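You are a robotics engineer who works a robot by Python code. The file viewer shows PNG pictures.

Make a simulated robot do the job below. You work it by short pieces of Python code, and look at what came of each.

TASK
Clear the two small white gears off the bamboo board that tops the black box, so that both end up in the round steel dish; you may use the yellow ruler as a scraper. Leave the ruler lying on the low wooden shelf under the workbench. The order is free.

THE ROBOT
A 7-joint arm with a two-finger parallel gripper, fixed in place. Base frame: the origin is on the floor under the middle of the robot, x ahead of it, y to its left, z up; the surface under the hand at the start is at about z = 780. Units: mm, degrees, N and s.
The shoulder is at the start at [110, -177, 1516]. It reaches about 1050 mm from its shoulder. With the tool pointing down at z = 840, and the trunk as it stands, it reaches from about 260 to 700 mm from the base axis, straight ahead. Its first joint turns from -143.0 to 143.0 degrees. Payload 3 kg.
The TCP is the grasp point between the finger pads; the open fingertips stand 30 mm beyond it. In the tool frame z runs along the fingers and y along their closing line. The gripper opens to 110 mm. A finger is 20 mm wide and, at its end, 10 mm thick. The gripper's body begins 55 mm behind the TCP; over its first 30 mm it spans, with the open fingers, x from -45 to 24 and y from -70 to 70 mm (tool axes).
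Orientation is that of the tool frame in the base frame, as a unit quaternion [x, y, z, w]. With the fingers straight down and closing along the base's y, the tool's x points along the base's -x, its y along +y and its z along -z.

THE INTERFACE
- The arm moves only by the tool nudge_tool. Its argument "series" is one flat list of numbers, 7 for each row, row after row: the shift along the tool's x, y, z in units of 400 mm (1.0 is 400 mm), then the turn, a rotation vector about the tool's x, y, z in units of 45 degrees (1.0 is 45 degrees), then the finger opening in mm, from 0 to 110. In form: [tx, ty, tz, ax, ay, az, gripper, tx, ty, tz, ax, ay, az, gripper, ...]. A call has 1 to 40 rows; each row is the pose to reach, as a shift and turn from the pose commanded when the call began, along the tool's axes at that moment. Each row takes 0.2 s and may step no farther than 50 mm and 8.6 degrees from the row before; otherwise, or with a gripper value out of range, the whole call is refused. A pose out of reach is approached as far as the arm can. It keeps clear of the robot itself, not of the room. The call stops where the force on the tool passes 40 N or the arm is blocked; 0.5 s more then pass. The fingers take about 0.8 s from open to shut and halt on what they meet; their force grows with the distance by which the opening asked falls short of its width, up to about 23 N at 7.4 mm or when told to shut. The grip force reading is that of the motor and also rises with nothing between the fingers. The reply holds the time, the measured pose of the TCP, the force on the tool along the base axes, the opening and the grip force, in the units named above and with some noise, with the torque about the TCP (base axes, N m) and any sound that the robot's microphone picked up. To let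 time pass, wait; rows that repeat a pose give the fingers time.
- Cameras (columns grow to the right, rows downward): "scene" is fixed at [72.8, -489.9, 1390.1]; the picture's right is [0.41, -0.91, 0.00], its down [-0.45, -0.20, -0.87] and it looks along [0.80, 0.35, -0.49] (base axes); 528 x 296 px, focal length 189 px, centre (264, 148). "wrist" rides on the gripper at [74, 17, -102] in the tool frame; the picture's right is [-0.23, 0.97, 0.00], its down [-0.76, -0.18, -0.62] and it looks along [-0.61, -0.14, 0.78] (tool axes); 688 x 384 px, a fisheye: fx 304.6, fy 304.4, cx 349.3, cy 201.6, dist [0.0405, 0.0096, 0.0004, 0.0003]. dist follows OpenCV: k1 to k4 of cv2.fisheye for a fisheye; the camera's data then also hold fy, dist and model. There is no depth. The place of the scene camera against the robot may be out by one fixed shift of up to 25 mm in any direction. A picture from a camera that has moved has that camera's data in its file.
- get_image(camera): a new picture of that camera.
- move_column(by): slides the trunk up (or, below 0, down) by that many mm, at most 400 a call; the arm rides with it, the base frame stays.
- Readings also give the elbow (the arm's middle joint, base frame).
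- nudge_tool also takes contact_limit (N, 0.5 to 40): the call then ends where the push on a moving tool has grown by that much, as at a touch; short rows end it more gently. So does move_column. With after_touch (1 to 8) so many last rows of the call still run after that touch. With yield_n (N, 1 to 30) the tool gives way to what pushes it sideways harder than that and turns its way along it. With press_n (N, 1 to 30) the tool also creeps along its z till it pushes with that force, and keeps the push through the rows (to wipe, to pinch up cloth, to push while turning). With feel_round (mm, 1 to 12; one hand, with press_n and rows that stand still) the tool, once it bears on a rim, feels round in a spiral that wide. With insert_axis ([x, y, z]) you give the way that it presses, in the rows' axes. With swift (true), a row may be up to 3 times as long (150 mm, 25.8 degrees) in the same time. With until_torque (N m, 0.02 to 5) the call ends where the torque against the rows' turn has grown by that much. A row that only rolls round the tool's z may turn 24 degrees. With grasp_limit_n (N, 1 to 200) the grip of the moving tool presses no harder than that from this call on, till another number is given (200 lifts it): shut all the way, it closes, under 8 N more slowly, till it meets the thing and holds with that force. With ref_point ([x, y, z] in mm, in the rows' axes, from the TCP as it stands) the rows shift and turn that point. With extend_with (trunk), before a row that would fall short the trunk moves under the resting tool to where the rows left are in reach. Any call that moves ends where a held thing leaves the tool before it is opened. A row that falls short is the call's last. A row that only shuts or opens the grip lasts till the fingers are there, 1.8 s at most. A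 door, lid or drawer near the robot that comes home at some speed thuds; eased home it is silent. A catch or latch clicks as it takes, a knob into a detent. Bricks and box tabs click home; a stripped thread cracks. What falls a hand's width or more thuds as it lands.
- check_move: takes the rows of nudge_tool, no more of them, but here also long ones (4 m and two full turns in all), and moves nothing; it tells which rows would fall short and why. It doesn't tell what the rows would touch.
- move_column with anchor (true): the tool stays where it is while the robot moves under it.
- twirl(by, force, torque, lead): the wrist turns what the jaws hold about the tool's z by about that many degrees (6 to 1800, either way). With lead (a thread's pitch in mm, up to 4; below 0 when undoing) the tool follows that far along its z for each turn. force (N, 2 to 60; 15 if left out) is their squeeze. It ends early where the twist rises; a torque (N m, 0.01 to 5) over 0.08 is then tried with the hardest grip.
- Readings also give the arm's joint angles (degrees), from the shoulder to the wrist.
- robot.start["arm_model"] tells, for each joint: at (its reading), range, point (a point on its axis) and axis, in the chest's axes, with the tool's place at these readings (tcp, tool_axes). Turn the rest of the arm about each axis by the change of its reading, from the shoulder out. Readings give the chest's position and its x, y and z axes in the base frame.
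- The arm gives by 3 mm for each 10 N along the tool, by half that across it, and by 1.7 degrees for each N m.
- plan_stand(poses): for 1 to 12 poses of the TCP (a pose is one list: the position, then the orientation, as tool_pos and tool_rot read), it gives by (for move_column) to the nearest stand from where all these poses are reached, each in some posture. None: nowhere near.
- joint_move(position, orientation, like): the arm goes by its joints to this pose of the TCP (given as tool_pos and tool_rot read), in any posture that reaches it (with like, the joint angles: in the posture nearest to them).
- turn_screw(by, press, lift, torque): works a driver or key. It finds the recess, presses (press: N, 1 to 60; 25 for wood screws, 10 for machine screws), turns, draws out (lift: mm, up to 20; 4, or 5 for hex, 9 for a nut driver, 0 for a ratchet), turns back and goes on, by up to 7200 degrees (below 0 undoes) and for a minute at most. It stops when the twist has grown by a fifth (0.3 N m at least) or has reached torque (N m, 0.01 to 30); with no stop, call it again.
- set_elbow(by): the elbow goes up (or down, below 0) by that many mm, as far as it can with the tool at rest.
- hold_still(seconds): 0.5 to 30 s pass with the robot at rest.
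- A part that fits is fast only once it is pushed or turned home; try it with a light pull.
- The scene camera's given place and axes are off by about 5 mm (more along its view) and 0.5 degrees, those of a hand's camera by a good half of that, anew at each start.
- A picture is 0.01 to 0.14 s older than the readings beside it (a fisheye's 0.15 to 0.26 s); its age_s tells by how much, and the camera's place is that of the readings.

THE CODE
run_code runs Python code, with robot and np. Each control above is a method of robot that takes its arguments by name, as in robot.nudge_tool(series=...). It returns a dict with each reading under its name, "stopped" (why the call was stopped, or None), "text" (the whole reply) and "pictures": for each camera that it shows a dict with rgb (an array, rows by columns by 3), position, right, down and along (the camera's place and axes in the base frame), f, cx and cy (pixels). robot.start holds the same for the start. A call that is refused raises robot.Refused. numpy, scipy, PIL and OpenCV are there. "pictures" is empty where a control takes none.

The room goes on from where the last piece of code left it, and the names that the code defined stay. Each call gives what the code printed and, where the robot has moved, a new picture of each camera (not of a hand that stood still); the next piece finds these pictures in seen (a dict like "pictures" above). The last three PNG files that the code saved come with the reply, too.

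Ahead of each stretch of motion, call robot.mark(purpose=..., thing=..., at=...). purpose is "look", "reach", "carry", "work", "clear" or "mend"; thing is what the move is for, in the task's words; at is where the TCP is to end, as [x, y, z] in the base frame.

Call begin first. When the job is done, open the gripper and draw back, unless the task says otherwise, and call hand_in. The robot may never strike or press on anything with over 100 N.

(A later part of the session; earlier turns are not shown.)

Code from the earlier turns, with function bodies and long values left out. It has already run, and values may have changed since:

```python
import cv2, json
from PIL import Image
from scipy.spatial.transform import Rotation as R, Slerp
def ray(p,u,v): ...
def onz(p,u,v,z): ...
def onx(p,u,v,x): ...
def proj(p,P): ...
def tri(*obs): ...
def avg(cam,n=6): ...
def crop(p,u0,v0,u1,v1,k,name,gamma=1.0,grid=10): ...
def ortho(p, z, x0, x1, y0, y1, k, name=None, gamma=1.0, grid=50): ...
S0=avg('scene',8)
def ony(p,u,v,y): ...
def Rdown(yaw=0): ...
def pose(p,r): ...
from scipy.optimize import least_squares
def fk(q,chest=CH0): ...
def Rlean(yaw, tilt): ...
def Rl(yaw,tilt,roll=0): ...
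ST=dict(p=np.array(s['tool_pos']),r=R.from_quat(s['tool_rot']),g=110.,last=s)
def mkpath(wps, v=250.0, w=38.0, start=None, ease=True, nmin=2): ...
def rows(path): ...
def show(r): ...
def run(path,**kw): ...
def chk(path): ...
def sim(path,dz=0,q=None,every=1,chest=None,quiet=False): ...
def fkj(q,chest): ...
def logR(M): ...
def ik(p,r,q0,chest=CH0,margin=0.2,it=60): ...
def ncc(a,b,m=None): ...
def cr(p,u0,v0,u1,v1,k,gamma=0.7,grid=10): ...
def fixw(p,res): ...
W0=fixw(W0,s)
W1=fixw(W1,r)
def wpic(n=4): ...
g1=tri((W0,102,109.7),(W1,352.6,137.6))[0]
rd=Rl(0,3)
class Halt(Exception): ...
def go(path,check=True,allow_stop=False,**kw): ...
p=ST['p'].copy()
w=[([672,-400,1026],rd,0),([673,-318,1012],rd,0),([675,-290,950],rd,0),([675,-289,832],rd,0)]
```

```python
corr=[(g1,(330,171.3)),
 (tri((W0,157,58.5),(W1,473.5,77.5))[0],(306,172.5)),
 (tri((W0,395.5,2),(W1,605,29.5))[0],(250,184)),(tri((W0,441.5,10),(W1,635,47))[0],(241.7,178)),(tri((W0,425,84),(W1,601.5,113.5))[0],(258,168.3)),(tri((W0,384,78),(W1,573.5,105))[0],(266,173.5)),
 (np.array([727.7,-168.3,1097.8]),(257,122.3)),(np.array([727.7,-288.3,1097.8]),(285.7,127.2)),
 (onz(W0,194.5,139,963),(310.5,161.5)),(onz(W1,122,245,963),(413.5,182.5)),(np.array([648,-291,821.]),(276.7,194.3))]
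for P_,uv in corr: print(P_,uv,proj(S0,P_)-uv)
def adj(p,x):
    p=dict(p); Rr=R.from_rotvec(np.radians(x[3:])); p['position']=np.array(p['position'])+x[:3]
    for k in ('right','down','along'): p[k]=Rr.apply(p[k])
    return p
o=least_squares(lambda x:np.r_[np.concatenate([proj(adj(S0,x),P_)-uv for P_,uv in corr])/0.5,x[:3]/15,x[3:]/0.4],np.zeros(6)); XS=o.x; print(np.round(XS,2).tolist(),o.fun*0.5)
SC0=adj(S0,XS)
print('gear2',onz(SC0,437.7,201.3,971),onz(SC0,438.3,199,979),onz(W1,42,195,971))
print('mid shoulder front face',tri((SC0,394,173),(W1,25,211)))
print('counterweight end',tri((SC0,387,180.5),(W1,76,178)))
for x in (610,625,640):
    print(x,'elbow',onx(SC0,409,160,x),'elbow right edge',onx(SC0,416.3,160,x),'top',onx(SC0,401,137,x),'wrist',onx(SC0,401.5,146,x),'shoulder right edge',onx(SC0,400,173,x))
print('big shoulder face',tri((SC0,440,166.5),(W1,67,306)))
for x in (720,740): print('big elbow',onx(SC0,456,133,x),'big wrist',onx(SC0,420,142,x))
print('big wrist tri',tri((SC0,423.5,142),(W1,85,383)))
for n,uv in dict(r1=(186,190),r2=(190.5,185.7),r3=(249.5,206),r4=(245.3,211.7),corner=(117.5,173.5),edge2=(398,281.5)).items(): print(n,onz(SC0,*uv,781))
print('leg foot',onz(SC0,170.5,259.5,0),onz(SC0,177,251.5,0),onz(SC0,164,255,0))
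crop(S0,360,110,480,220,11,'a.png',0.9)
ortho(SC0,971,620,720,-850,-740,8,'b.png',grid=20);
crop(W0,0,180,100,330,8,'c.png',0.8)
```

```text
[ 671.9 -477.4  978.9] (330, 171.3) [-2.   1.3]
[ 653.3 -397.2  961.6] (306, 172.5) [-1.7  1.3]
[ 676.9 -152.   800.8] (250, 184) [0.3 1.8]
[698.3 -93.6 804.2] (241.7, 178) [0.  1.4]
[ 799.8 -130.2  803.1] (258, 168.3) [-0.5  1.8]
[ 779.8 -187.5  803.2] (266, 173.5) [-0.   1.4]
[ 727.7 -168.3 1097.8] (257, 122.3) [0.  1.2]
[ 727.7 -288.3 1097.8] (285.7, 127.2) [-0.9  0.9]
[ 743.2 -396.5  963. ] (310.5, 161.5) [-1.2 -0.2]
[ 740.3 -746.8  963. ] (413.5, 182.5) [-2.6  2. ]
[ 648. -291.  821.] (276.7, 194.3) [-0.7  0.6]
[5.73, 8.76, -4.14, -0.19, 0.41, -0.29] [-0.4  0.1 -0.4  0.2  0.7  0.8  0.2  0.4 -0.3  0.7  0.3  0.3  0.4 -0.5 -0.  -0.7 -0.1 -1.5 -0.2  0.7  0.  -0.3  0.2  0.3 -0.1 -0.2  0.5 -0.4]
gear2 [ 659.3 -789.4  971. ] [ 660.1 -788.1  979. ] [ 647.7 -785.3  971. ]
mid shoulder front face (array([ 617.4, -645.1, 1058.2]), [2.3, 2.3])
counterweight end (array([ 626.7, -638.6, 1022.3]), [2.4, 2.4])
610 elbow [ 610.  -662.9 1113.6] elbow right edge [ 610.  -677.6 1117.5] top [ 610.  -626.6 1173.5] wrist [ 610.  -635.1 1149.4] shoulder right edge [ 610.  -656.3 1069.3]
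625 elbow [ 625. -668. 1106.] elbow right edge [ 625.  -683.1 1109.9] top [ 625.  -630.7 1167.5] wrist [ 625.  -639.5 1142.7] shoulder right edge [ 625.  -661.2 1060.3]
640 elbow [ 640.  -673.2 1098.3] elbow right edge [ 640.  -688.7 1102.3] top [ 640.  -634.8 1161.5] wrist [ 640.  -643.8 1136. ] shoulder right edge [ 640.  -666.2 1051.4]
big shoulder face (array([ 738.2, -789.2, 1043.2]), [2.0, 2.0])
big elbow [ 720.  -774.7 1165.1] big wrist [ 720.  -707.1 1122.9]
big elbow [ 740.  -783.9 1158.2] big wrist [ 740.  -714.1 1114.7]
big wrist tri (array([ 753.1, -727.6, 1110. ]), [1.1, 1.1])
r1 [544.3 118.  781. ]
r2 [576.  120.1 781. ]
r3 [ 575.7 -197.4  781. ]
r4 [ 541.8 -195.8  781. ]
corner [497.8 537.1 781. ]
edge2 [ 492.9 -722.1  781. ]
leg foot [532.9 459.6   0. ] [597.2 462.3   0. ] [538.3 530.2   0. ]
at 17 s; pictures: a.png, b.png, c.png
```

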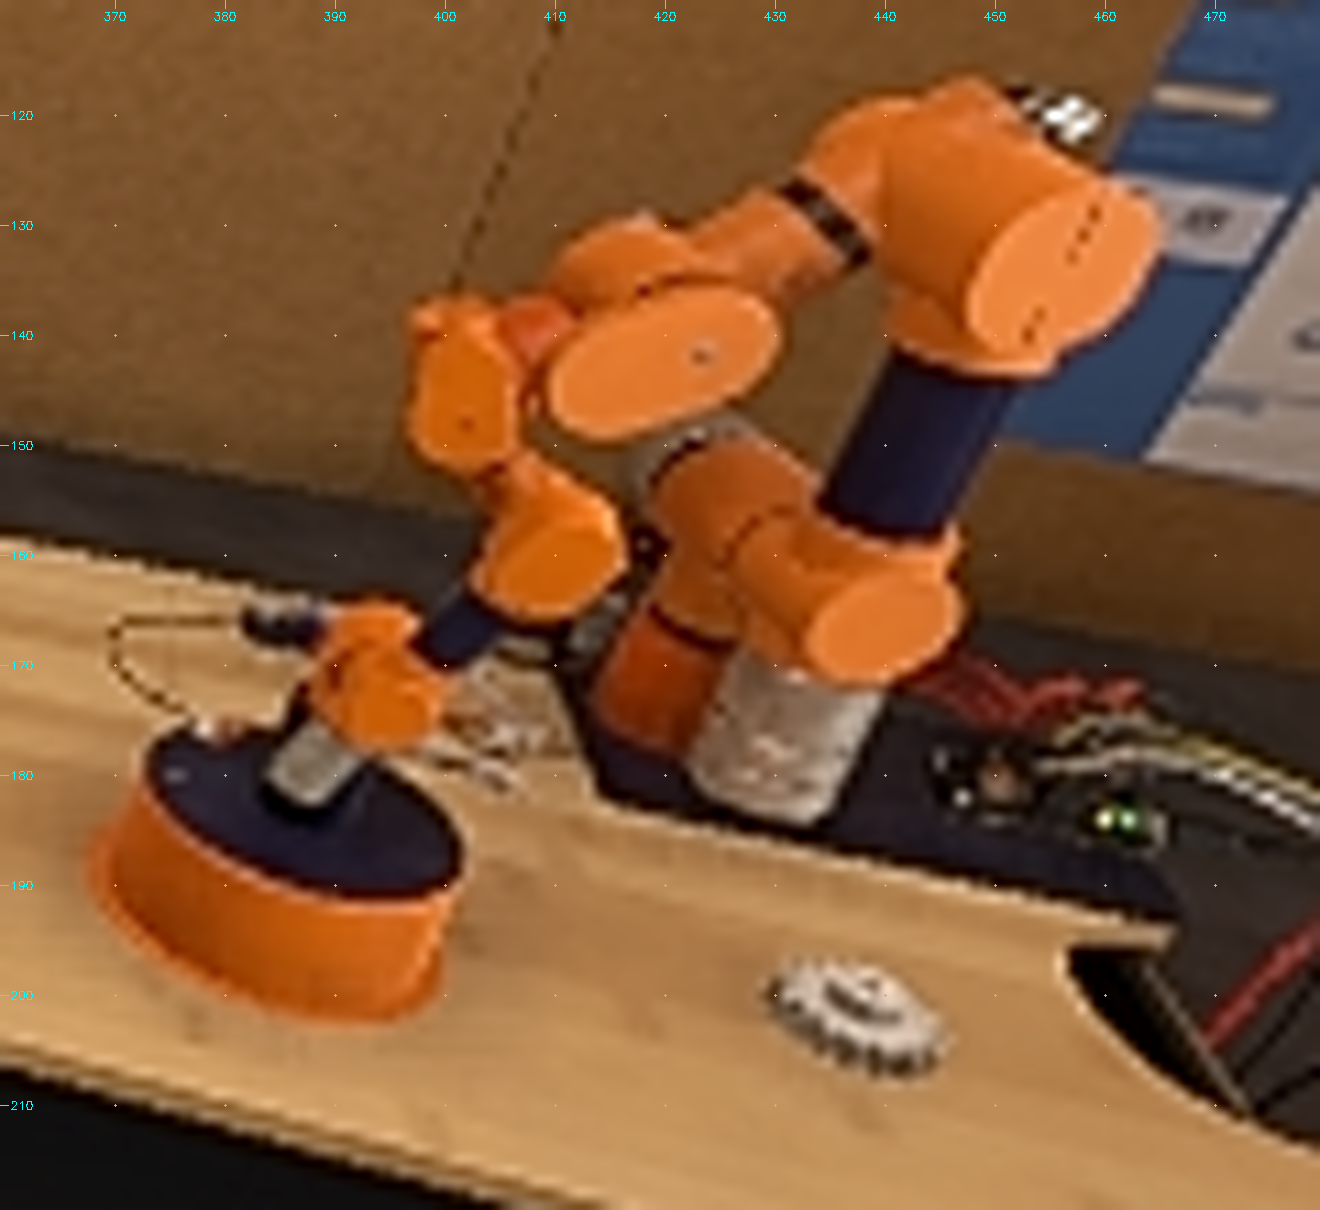

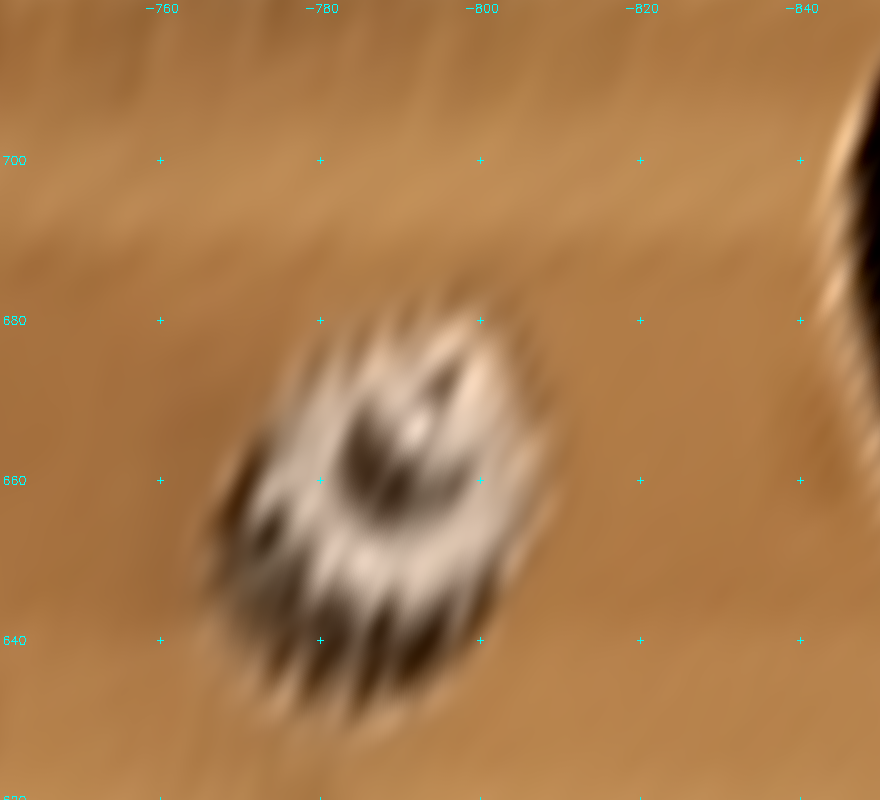

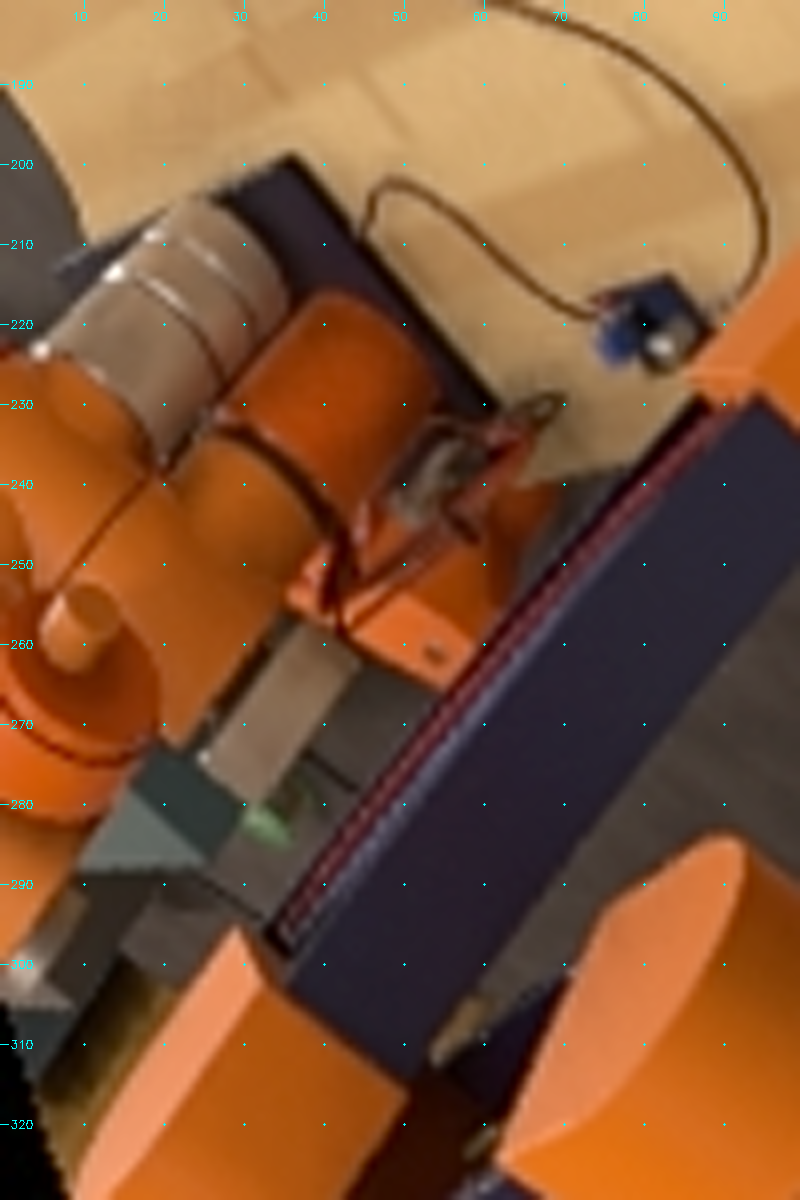

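```python
G2=np.array([659,-788.,963])
def grasp2(G,yaw,tilt,clear=1.8):
    r=Rl(yaw,tilt); return np.array([G[0],G[1],G[2]+clear])-r.apply([10,0,30]),r
def boxpts(a,b,n=7): return np.array(np.meshgrid(*[np.linspace(x,y,n) for x,y in zip(a,b)])).reshape(3,-1).T
def handpts(g):
    cyl=np.array([[47*np.cos(a),47*np.sin(a),z] for a in np.linspace(0,6.28,13) for z in np.linspace(-110,-200,6)])
    return np.vstack([boxpts([-45,-70,-105],[24,70,-55]),boxpts([-10,g/2,0],[10,g/2+10,30],3),boxpts([-10,-g/2-10,0],[10,-g/2,30],3),boxpts([-12,g/2,-55],[12,g/2+18,0],3),boxpts([-12,-g/2-18,-55],[12,-g/2,0],3),boxpts([50,-8,-135],[104,42,-85],4),cyl])
def dbox(P,a,b): return np.linalg.norm(np.maximum(np.maximum(np.array(a)-P,P-np.array(b)),0),axis=1)
def clear(p,r,g=56):
    P=r.apply(handpts(g))+p
    base=np.hypot(np.maximum(np.hypot(P[:,0]-647,P[:,1]+647)-46,0),np.maximum(P[:,2]-1008,0)).min()
    arm=min(dbox(P,[612,-670,1000],[675,-620,1080]).min(),dbox(P,[610,-695,1070],[675,-620,1180]).min())
    return dict(base=round(base),toy=round(arm),big=round(dbox(P,[735,-830,963],[830,-660,1200]).min()),box=round(dbox(P,[560,-890,780],[840,-380,963]).min()))
CH=np.array(ST['last']['chest position'])
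for yaw,tilt in ((-25,40),(-20,40),(-20,45),(-17,45),(-15,45),(-15,50),(-10,50)):
    p,r_=grasp2(G2,yaw,tilt); rad=(p-[110,-177.7,p[2]]); rad/=np.linalg.norm(rad); mm=[]
    for dz in (-120,-160,-200,-240,-280):
        m=-10
        for e in range(0,50,5):
            if ik(p+rad*e,r_,np.array([77,30,-9,1,40,-18,-50.]),CH+[0,0,dz],it=150)[1]<0.5: m=e
            else: break
        mm.append(m)
    print(yaw,tilt,p,clear(p,r_),mm)
w=[([664,-289,872],Rl(0,4),48),([590,-310,975],Rl(-4,18),54),([520,-480,1030],Rl(-14,38),58),([535,-750,1035],Rl(-18,46),58)]
pa=mkpath(w,v=190); print(len(pa)); chk(pa)
for x in pa[::2]: print(x[0],clear(*x))
sim(pa,every=3)
```

```text
-25 40 [ 648.5 -783.1  994.2] {'base': 15, 'toy': 0, 'big': 46, 'box': 2} [10, 15, 15, 15, 10]
-20 40 [ 648.1 -784.   994.2] {'base': 18, 'toy': 2, 'big': 49, 'box': 2} [0, 5, 10, 10, 5]
-20 45 [ 645.7 -783.2  993.1] {'base': 15, 'toy': 2, 'big': 50, 'box': 2} [10, 15, 20, 20, 20]
-17 45 [ 645.5 -783.9  993.1] {'base': 19, 'toy': 5, 'big': 51, 'box': 2} [5, 10, 15, 15, 15]
-15 45 [ 645.3 -784.3  993.1] {'base': 22, 'toy': 7, 'big': 53, 'box': 2} [5, 10, 10, 10, 10]
-15 50 [ 643.  -783.7  991.7] {'base': 22, 'toy': 8, 'big': 54, 'box': 2} [10, 15, 20, 20, 20]
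-10 50 [ 642.7 -785.1  991.7] {'base': 29, 'toy': 13, 'big': 57, 'box': 2} [0, 5, 10, 10, 10]
20
every row is in reach
[ 669.1 -288.6  824.8] {'base': 243, 'toy': 271, 'big': 305, 'box': 22}
[ 660.5 -289.5  884.9] {'base': 242, 'toy': 261, 'big': 303, 'box': 20}
[ 615.9 -299.8  949.1] {'base': 230, 'toy': 249, 'big': 303, 'box': 36}
[ 575.6 -323.2  987.8] {'base': 218, 'toy': 226, 'big': 302, 'box': 18}
[ 541.3 -385.7 1014.1] {'base': 187, 'toy': 177, 'big': 280, 'box': 27}
[ 520.9 -463.3 1028.9] {'base': 132, 'toy': 134, 'big': 250, 'box': 41}
[ 520.1 -532.4 1031.8] {'base': 85, 'toy': 87, 'big': 216, 'box': 44}
[ 521.6 -603.1 1033.6] {'base': 62, 'toy': 67, 'big': 195, 'box': 44}
[ 526.1 -676.2 1034.7] {'base': 39, 'toy': 48, 'big': 171, 'box': 44}
[ 533.6 -740.9 1035. ] {'base': 55, 'toy': 58, 'big': 162, 'box': 44}
0 [ 669.1 -288.6  824.8] [ 53.8  12.3 -26.    8.5 -38.5 -27.5 -13.1] 0.0 elbow [ 454.9 -242.  1122.2]
3 [ 641.6 -293.2  918.5] [ 58.5   6.  -35.6  17.4 -60.7 -30.9 -36.7] 0.0 elbow [ 427.4 -156.1 1157.4]
6 [ 575.6 -323.2  987.8] [ 48.8   5.9 -35.8  28.9 -60.7 -35.  -63.1] 0.0 elbow [ 418.4 -101.1 1158.3]
9 [ 528.3 -424.8 1023.3] [ 61.5   6.1 -35.8  32.4 -52.5 -37.4 -77.5] 0.0 elbow [ 428.9 -173.3 1159.1]
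12 [ 520.1 -532.4 1031.8] [ 79.1   5.9 -34.5  29.5 -36.8 -37.1 -75.5] 0.0 elbow [ 411.6 -271.3 1148. ]
15 [ 523.3 -639.3 1034.2] [ 93.5   8.1 -32.3  23.7 -22.8 -34.6 -66.2] 0.0 elbow [ 368.7 -374.7 1138.4]
18 [ 533.6 -740.9 1035. ] [101.1  14.1 -27.3  16.   -3.1 -29.3 -52.1] 0.0 elbow [ 300.6 -490.5 1144.4]
19 [ 535. -750. 1035.] [100.8  14.9 -26.3  15.2  -0.5 -28.7 -50.8] 0.0 elbow [ 294.6 -502.2 1146.9]
at 17 s; pictures: scene, wrist
```

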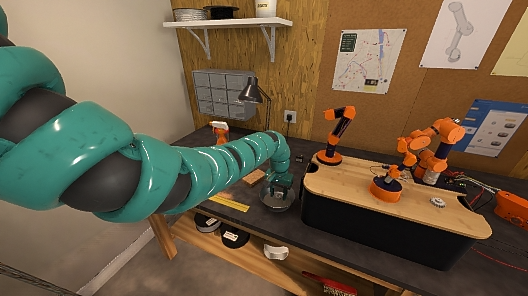

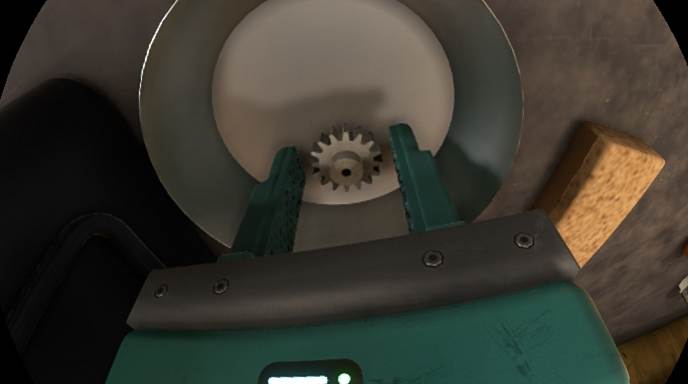

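```python
rg2=Rl(-13,52); pg2,_=grasp2(G2,-13,52); print(pg2,clear(pg2,rg2))
w1=[([667,-287,870],Rl(0,4),47)]
w2=[([580,-295,975],Rl(-3,18),52),([505,-470,1030],Rl(-11,41),56),([520,-757,1038],rg2,56)]
pa=mkpath(w1+w2,v=170); chk(pa)
print({k:min(clear(*x)[k] for x in pa) for k in ('base','toy','box')})
robot.mark(purpose='clear',thing='left small white gear',at=[667,-287,870])
r=go(mkpath(w1,v=90))
W7=wpic()
robot.mark(purpose='reach',thing='right small white gear',at=[float(x) for x in pg2])
r=go(mkpath(w2,v=170))
W8=wpic(); S8=adj(avg('scene',4),XS)
crop(W8,0,0,688,384,2.2,'a.png',0.85,40)
```

```text
[ 642.  -784.1  991.1] {'base': 24, 'toy': 10, 'big': 55, 'box': 2}
every row is in reach
{'base': 56, 'toy': 63, 'box': 19}
stopped: None
time_s: 18.9
tool_pos: [667.6, -287.7, 868.2]
tool_rot: [-0.001, 0.999, 0.002, 0.033]
contact_force: [0.0, -0.3, -0.5]
moment: [0.01, 0.02, 0.01]
opening: 45.9
gripper_force: 0.0
joint angles: [48.1, 11.1, -26.7, 13.1, -41.2, -31.3, -18.4]
elbow: [442.1, -218.4, 1128.0]
joints allow a turn about the tool's z of: [190.0, -180.0]
trunk travel left (down, up): [-818.0, 72.0]
chest position: [2.5, -2.6, 1426.1]
chest axes: [[1.0, 0.0, -0.0017], [0.0001, 1.0, 0.0017], [0.0017, -0.0017, 1.0]]
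stops so far: 1, the hardest at 55 N
rows 6 err [ 0.6 -0.7 -1.8] 0.34
RESYNC to measured
stopped: None
time_s: 24.4
tool_pos: [520.9, -756.9, 1031.7]
tool_rot: [0.102, 0.894, -0.047, 0.434]
contact_force: [0.4, -0.5, -0.3]
moment: [0.0, 0.01, 0.04]
opening: 57.0
gripper_force: 0.0
joint angles: [107.2, 14.7, -27.2, 11.1, 7.9, -24.3, -60.5]
elbow: [245.5, -515.7, 1168.8]
joints allow a turn about the tool's z of: [230.0, -110.0]
trunk travel left (down, up): [-818.0, 72.0]
chest position: [1.0, -3.9, 1426.6]
chest axes: [[1.0, 0.0, -0.0008], [0.0, 1.0, 0.0031], [0.0008, -0.0031, 1.0]]
stops so far: 1, the hardest at 55 N
rows 21 err [ 0.9  0.1 -6.3] 0.37
at 24 s; pictures: scene, wrist, a.png
```

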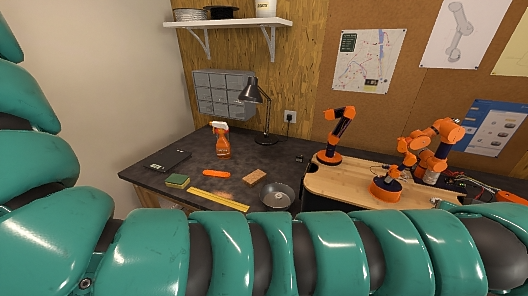

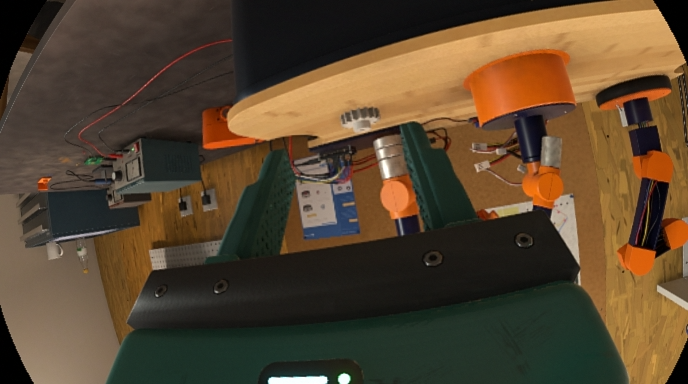

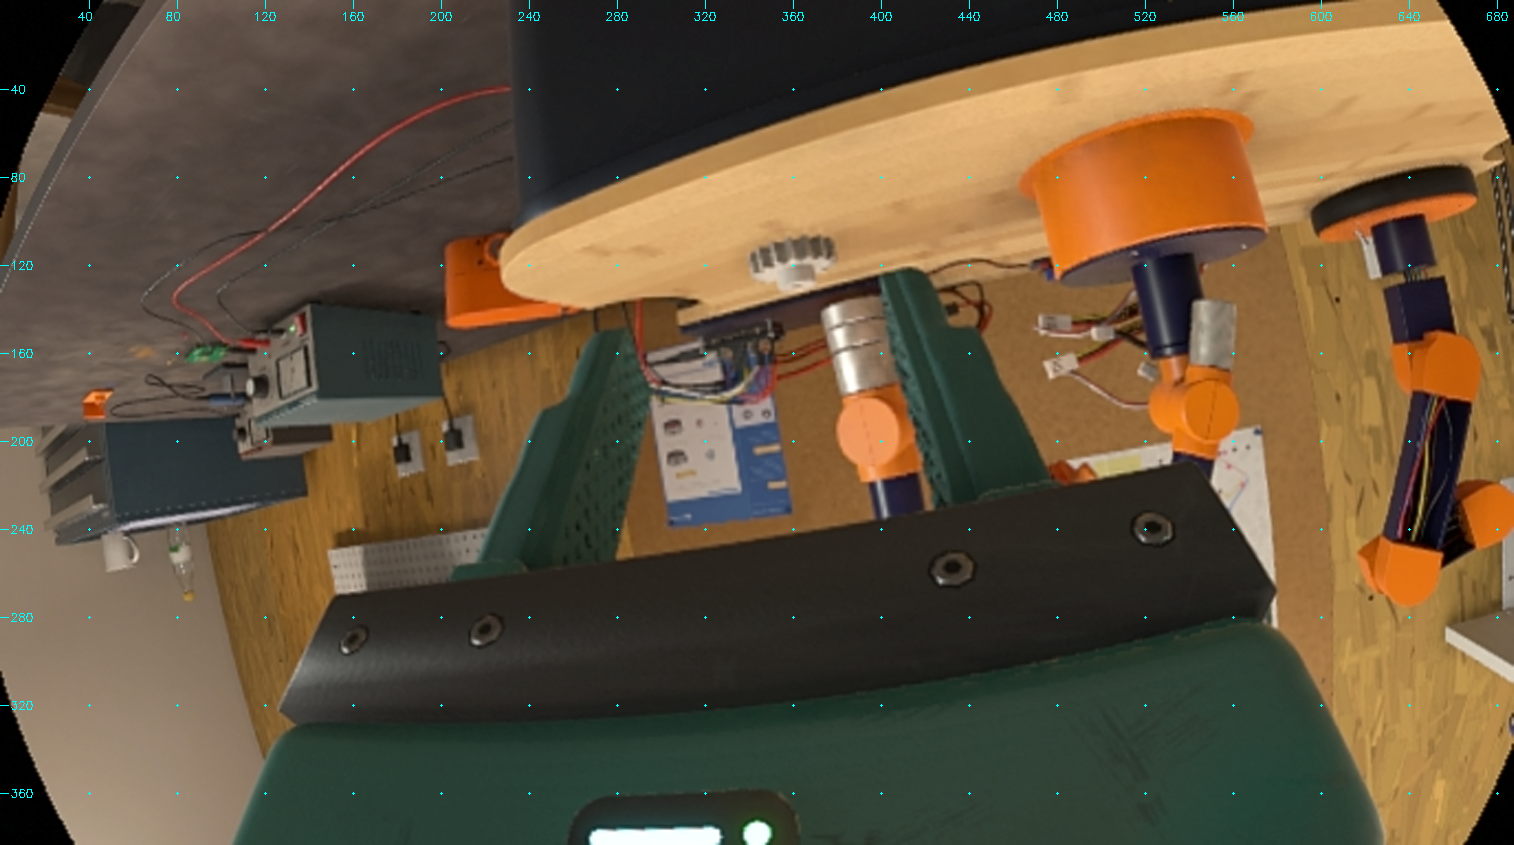

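```python
def gearov(p,G,k,half):
    c=proj(p,G+[0,0,8]); u0=max(0,int(c[0]-half)); v0=max(0,int(c[1]-half))
    im=cv2.resize(p['rgb'][v0:v0+2*half,u0:u0+2*half],None,fx=k,fy=k,interpolation=cv2.INTER_CUBIC)
    a=np.linspace(0,2*np.pi,40)
    for rad,z,col in ((18,0,(0,255,0)),(18,8,(0,128,255)),(7.5,16,(255,0,0))):
        uv=(proj(p,np.c_[G[0]+rad*np.cos(a),G[1]+rad*np.sin(a),np.full(40,G[2]+z)])-[u0,v0]+.5)*k
        cv2.polylines(im,[uv.astype(np.int32)],True,col,1)
    return im
print(tri((W8,362.3,130),(SC0,438.5,199)), tri((W8,361,121.5),(SC0,437.7,201.3)))
for G in (np.array([659,-788.,963]),):
    Image.fromarray(np.vstack([np.hstack([gearov(W8,G,10,30),gearov(W1,G,10,30)]),np.hstack([gearov(SC0,G,20,15),gearov(W1,np.array([671.8,-477.2,963]),6,50)])])).save('a.png')
print('toy shoulder',tri((W8,550,186.5),(W1,25,211),(SC0,394,173)),'big',tri((W8,394,195),(W1,67,306),(SC0,440,166.5)))
print('front edge',[onx(W8,u,v,562) for u,v in ((320,88),(400,59),(480,37),(560,20))])
print(W8['position'])
```

```text
(array([ 662.1, -787.5,  977. ]), [2.2, 2.2]) (array([ 659. , -786.7,  970.1]), [2.8, 2.8])
toy shoulder (array([ 619.4, -647.6, 1055.4]), [2.4, 2.5, 3.7]) big (array([ 738.3, -787.7, 1041.8]), [3.8, 1.5, 3.7])
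front edge [array([ 562. , -777.1,  968.3]), array([ 562. , -727.1,  966.1]), array([ 562. , -681.5,  965. ]), array([ 562. , -634.5,  963.9])]
[ 402.  -710.6 1039.6]
at 24 s; pictures: a.png
```

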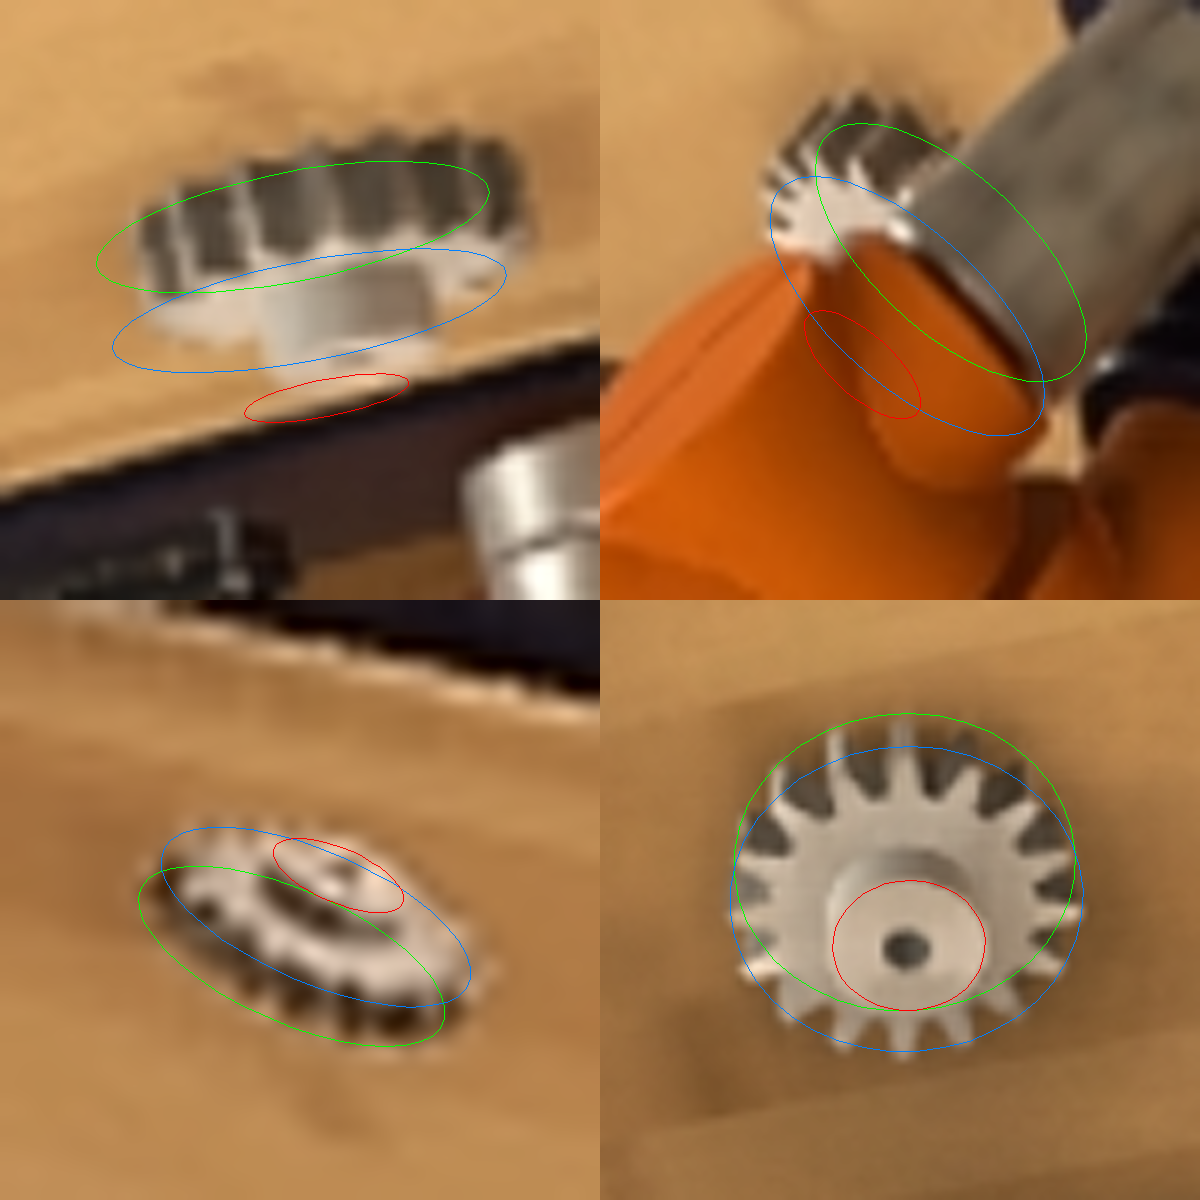

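```python
def col(by,**kw):
    r=robot.move_column(by=by,**kw); ST['last']=r; ST.update(p=np.array(r['tool_pos']),r=R.from_quat(r['tool_rot'])); show(r)
    if r['stopped']: raise Halt(r['stopped'])
    return r
G2=np.array([655.5,-784.5,963]); pg2,rg2=grasp2(G2,-13,52)
robot.mark(purpose='reach',thing='right small white gear',at=[float(x) for x in pg2])
r=col(-190,anchor=True)
W9=wpic()
hd=R.from_euler('z',-13,degrees=True).apply([1,0,0])
pre=pg2-hd*32+[0,0,22]
pa=mkpath([(pre,rg2,56)],v=90); pb=mkpath([(pg2+hd*6,rg2,56)],v=40,start=pa[-1]); chk(pa+pb); sim(pa+pb,every=3)
```

```text
stopped: None
time_s: 27.9
tool_pos: [520.5, -757.7, 1033.6]
tool_rot: [0.103, 0.893, -0.048, 0.435]
contact_force: [0.0, -0.5, 0.1]
moment: [-0.01, 0.01, 0.01]
opening: 57.0
gripper_force: 0.0
joint angles: [107.2, 19.3, -31.2, 14.8, 6.7, -31.0, -43.6]
elbow: [246.8, -539.0, 1086.6]
trunk travel left (down, up): [-628.0, 262.0]
chest position: [3.0, -3.3, 1237.6]
chest axes: [[1.0, 0.0, -0.0008], [0.0, 1.0, 0.0032], [0.0008, -0.0032, 1.0]]
stops so far: 1, the hardest at 55 N
every row is in reach
0 [ 523.8 -758.3 1032.8] [111.   21.  -33.   15.3   9.  -32.8 -39.2] 0.0 elbow [ 259.3 -550.9 1050.1]
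3 [ 563.9 -765.5 1023.4] [103.4  22.8 -28.3  14.   14.4 -30.7 -36.5] 0.0 elbow [ 277.5 -566.3 1054.6]
6 [ 604.  -772.8 1013.9] [ 94.6  24.5 -22.8  12.3  19.9 -28.6 -35.5] 0.0 elbow [ 300.5 -579.  1064.6]
9 [ 613.2 -774.7 1009.6] [ 92.2  24.8 -21.3  11.8  21.2 -28.  -35.8] 0.0 elbow [ 306.6 -581.3 1066.9]
12 [ 632.1 -779.1  998.4] [ 86.8  25.4 -17.7  10.5  24.5 -26.6 -37.3] 0.0 elbow [ 320.1 -585.4 1072.3]
15 [ 644.3 -781.9  991.1] [ 82.7  25.9 -15.    9.5  27.  -25.6 -38.9] 0.0 elbow [ 329.9 -587.4 1077.8]
at 28 s; pictures: scene, wrist
```

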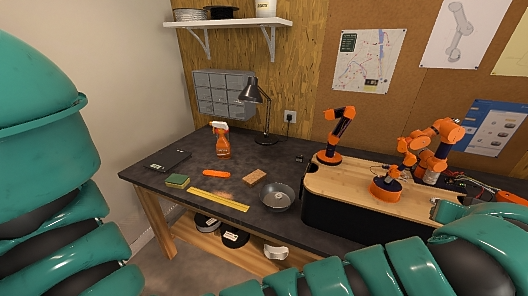

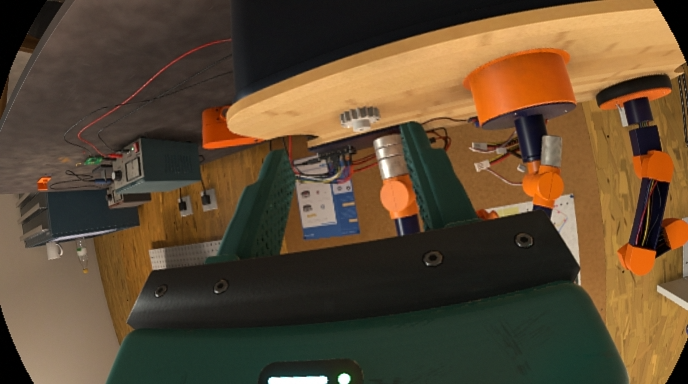

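```python
r=go(pa)
W10=wpic(); S10=adj(avg('scene',4),XS)
Image.fromarray(np.hstack([gearov(W10,G2,8,40),gearov(W9,G2,8,40)])).save('a.png')
crop(S10,350,120,528,280,7,'b.png',0.8)
```

```text
stopped: None
time_s: 30.5
tool_pos: [606.0, -774.9, 1013.6]
tool_rot: [0.103, 0.893, -0.048, 0.435]
contact_force: [-0.6, 0.3, -0.2]
moment: [-0.01, 0.01, -0.02]
opening: 57.0
gripper_force: 0.0
joint angles: [97.4, 25.3, -24.9, 7.4, 21.1, -23.0, -39.7]
elbow: [282.6, -571.7, 1117.7]
joints allow a turn about the tool's z of: [230.0, -130.0]
trunk travel left (down, up): [-628.0, 262.0]
chest position: [0.5, -3.4, 1236.2]
chest axes: [[1.0, 0.0001, -0.0011], [-0.0001, 1.0, 0.0034], [0.0011, -0.0034, 1.0]]
stops so far: 1, the hardest at 55 N
rows 8 err [-1.3 -1.5  0.5] 0.24
at 31 s; pictures: scene, wrist, a.png, b.png
```

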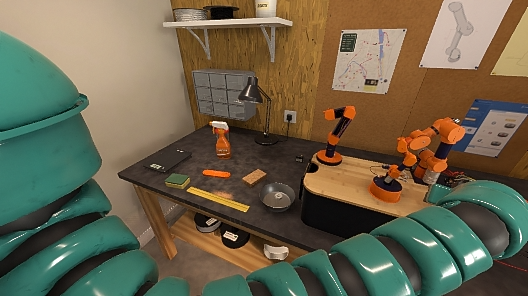

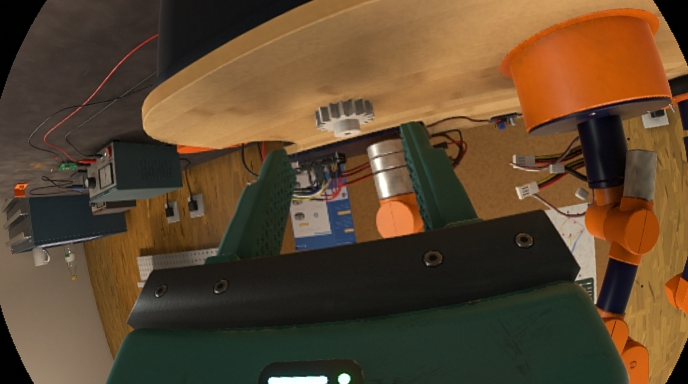

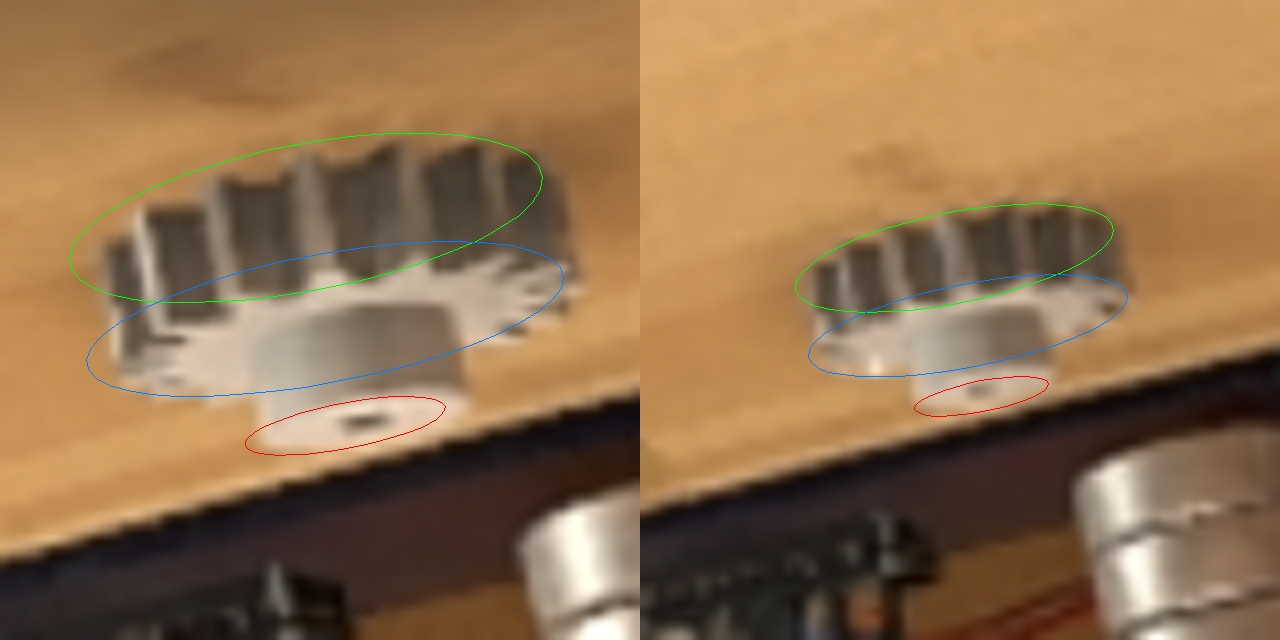

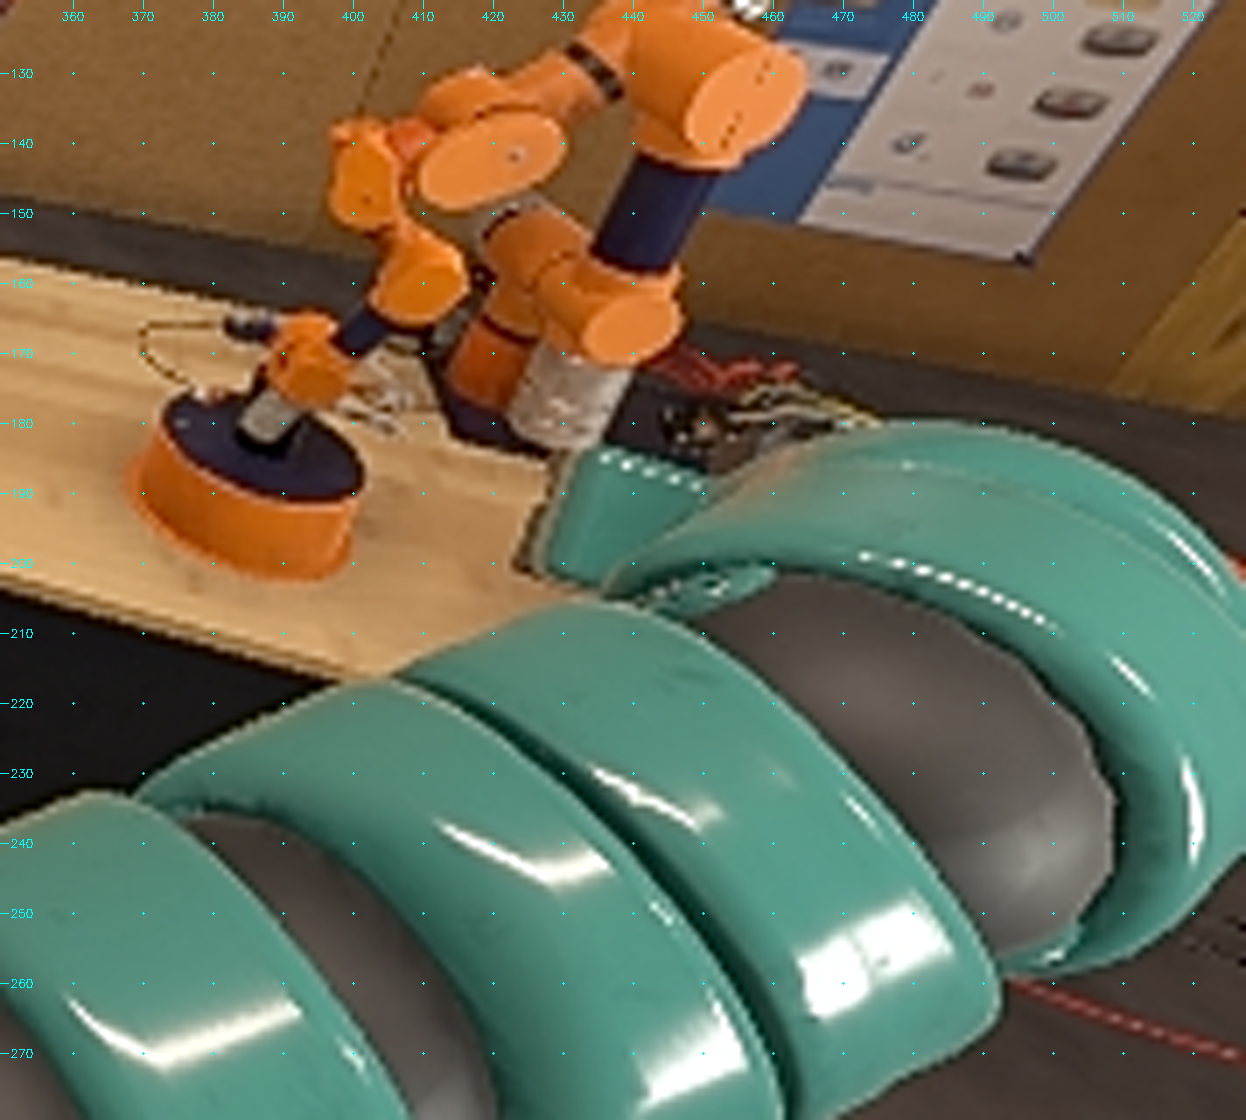

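```python
G2=np.array([656.3,-783,963]); pg2,rg2=grasp2(G2+hd*1.8,-13,52,clear=2.0)
r=go(mkpath([(pg2-hd*10+[0,0,9],rg2,56),(pg2,rg2,56)],v=25,ease=False),contact_limit=3,allow_stop=True)
W11=wpic()
mp=np.array(r['tool_pos']);mr=R.from_quat(r['tool_rot']); print('corner',mp+mr.apply([10,0,30]))
Image.fromarray(gearov(W11,G2,6,90)).save('a.png')
```

```text
RESYNC to measured
stopped: None
time_s: 32.7
tool_pos: [638.9, -780.8, 992.7]
tool_rot: [0.102, 0.894, -0.047, 0.434]
contact_force: [-0.2, -0.2, 0.3]
moment: [0.0, -0.02, 0.02]
opening: 57.0
gripper_force: 0.0
joint angles: [89.1, 27.2, -20.2, 4.4, 27.7, -20.1, -42.9]
elbow: [305.4, -579.9, 1125.0]
joints allow a turn about the tool's z of: [250.0, -130.0]
trunk travel left (down, up): [-628.0, 262.0]
chest position: [0.8, -3.5, 1236.2]
chest axes: [[1.0, -0.0001, -0.0013], [0.0001, 1.0, 0.0035], [0.0013, -0.0035, 1.0]]
stops so far: 1, the hardest at 55 N
rows 9 err [-2.1 -1.3  1.4] 0.37
corner [ 655.9 -784.6  966.3]
at 33 s; pictures: scene, wrist, a.png
```

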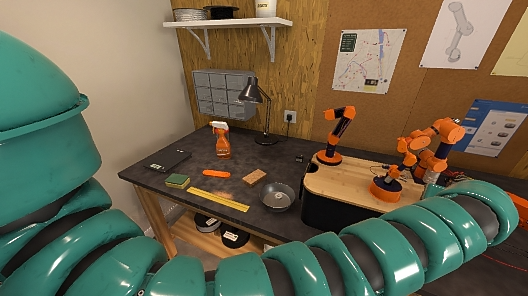

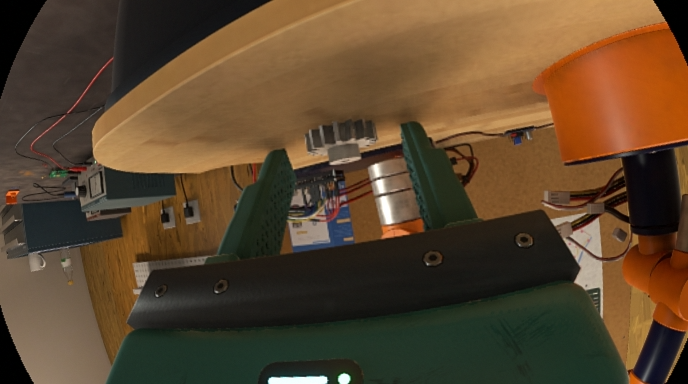

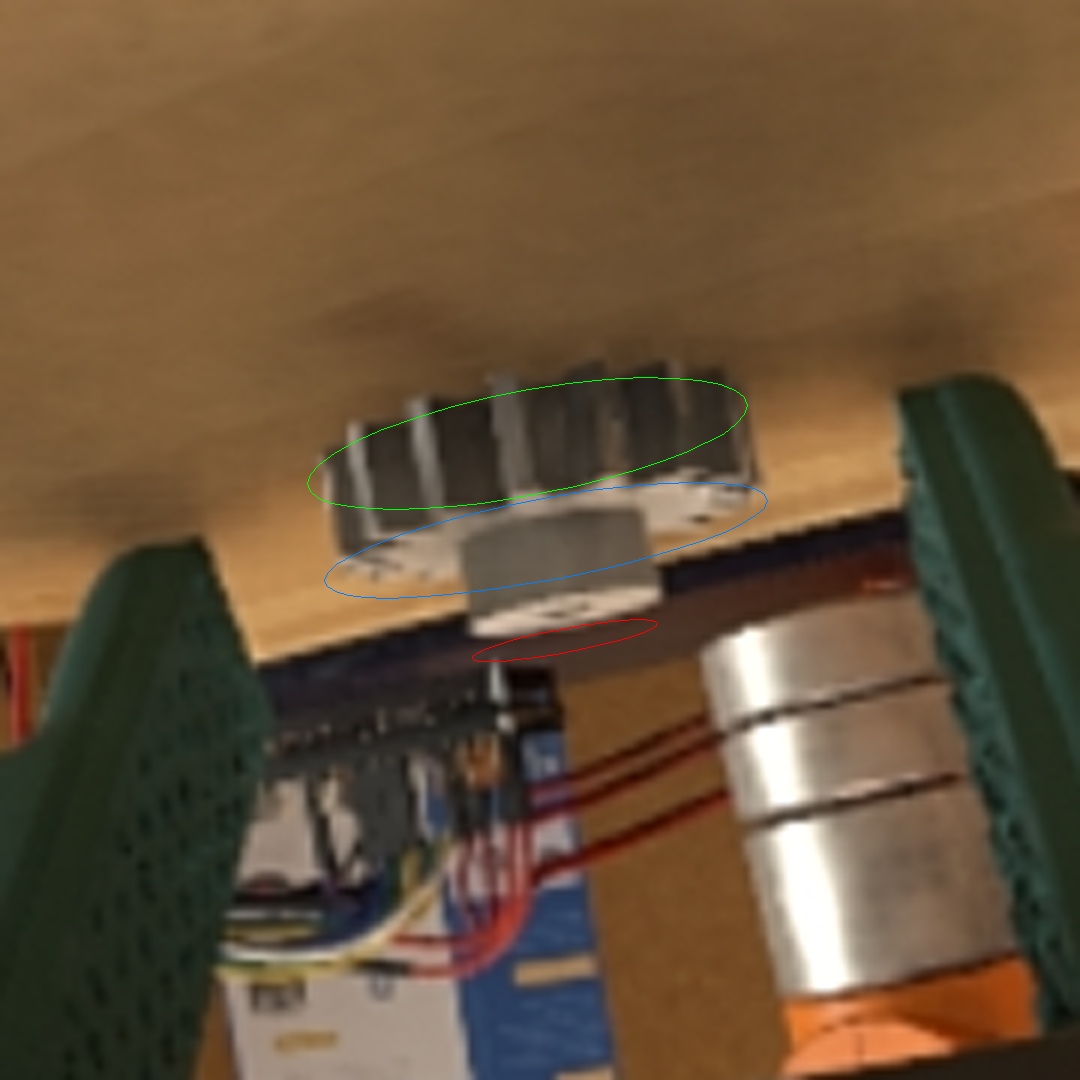

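```python
p=ST['p']+hd*2.0+[0,0,-3.0]
r=go(mkpath([(p,ST['r'],50)],v=10,ease=False),contact_limit=3,allow_stop=True)
W12=wpic()
Image.fromarray(gearov(W12,G2,6,90)).save('a.png')
r=go([(ST['p'].copy(),ST['r'],0)]*2,check=False,grasp_limit_n=18)
W13=wpic()
Image.fromarray(gearov(W13,G2,6,90)).save('b.png')
```

```text
stopped: None
time_s: 33.7
tool_pos: [641.4, -779.9, 990.6]
tool_rot: [0.101, 0.893, -0.049, 0.435]
contact_force: [-0.3, -0.1, 2.9]
moment: [-0.08, -0.07, 0.0]
opening: 50.2
gripper_force: 0.0
joint angles: [88.2, 27.3, -19.7, 4.2, 28.2, -19.8, -43.6]
elbow: [306.3, -578.3, 1121.5]
joints allow a turn about the tool's z of: [250.0, -130.0]
trunk travel left (down, up): [-628.0, 262.0]
chest position: [0.5, -3.2, 1236.3]
chest axes: [[1.0, 0.0, -0.0011], [0.0, 1.0, 0.0032], [0.0011, -0.0032, 1.0]]
stops so far: 1, the hardest at 55 N
rows 2 err [0.6 1.3 0.9] 0.3
stopped: None
time_s: 35.1
tool_pos: [642.1, -780.7, 989.9]
tool_rot: [0.102, 0.893, -0.051, 0.435]
contact_force: [-1.1, -0.4, 2.1]
mean force: [-0.15, -0.18, 2.1]
moment: [-0.03, -0.03, 0.0]
opening: 32.6
gripper_force: 18.2
joint angles: [88.5, 27.2, -20.0, 4.2, 27.8, -19.8, -43.3]
elbow: [313.6, -579.4, 1123.2]
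joints allow a turn about the tool's z of: [250.0, -130.0]
trunk travel left (down, up): [-628.0, 262.0]
chest position: [0.5, -3.3, 1236.2]
chest axes: [[1.0, 0.0, -0.001], [0.0, 1.0, 0.0033], [0.001, -0.0033, 1.0]]
stops so far: 1, the hardest at 55 N
rows 2 err [1.3 0.5 0.2] 0.49
at 35 s; pictures: scene, wrist, a.png, b.png
```

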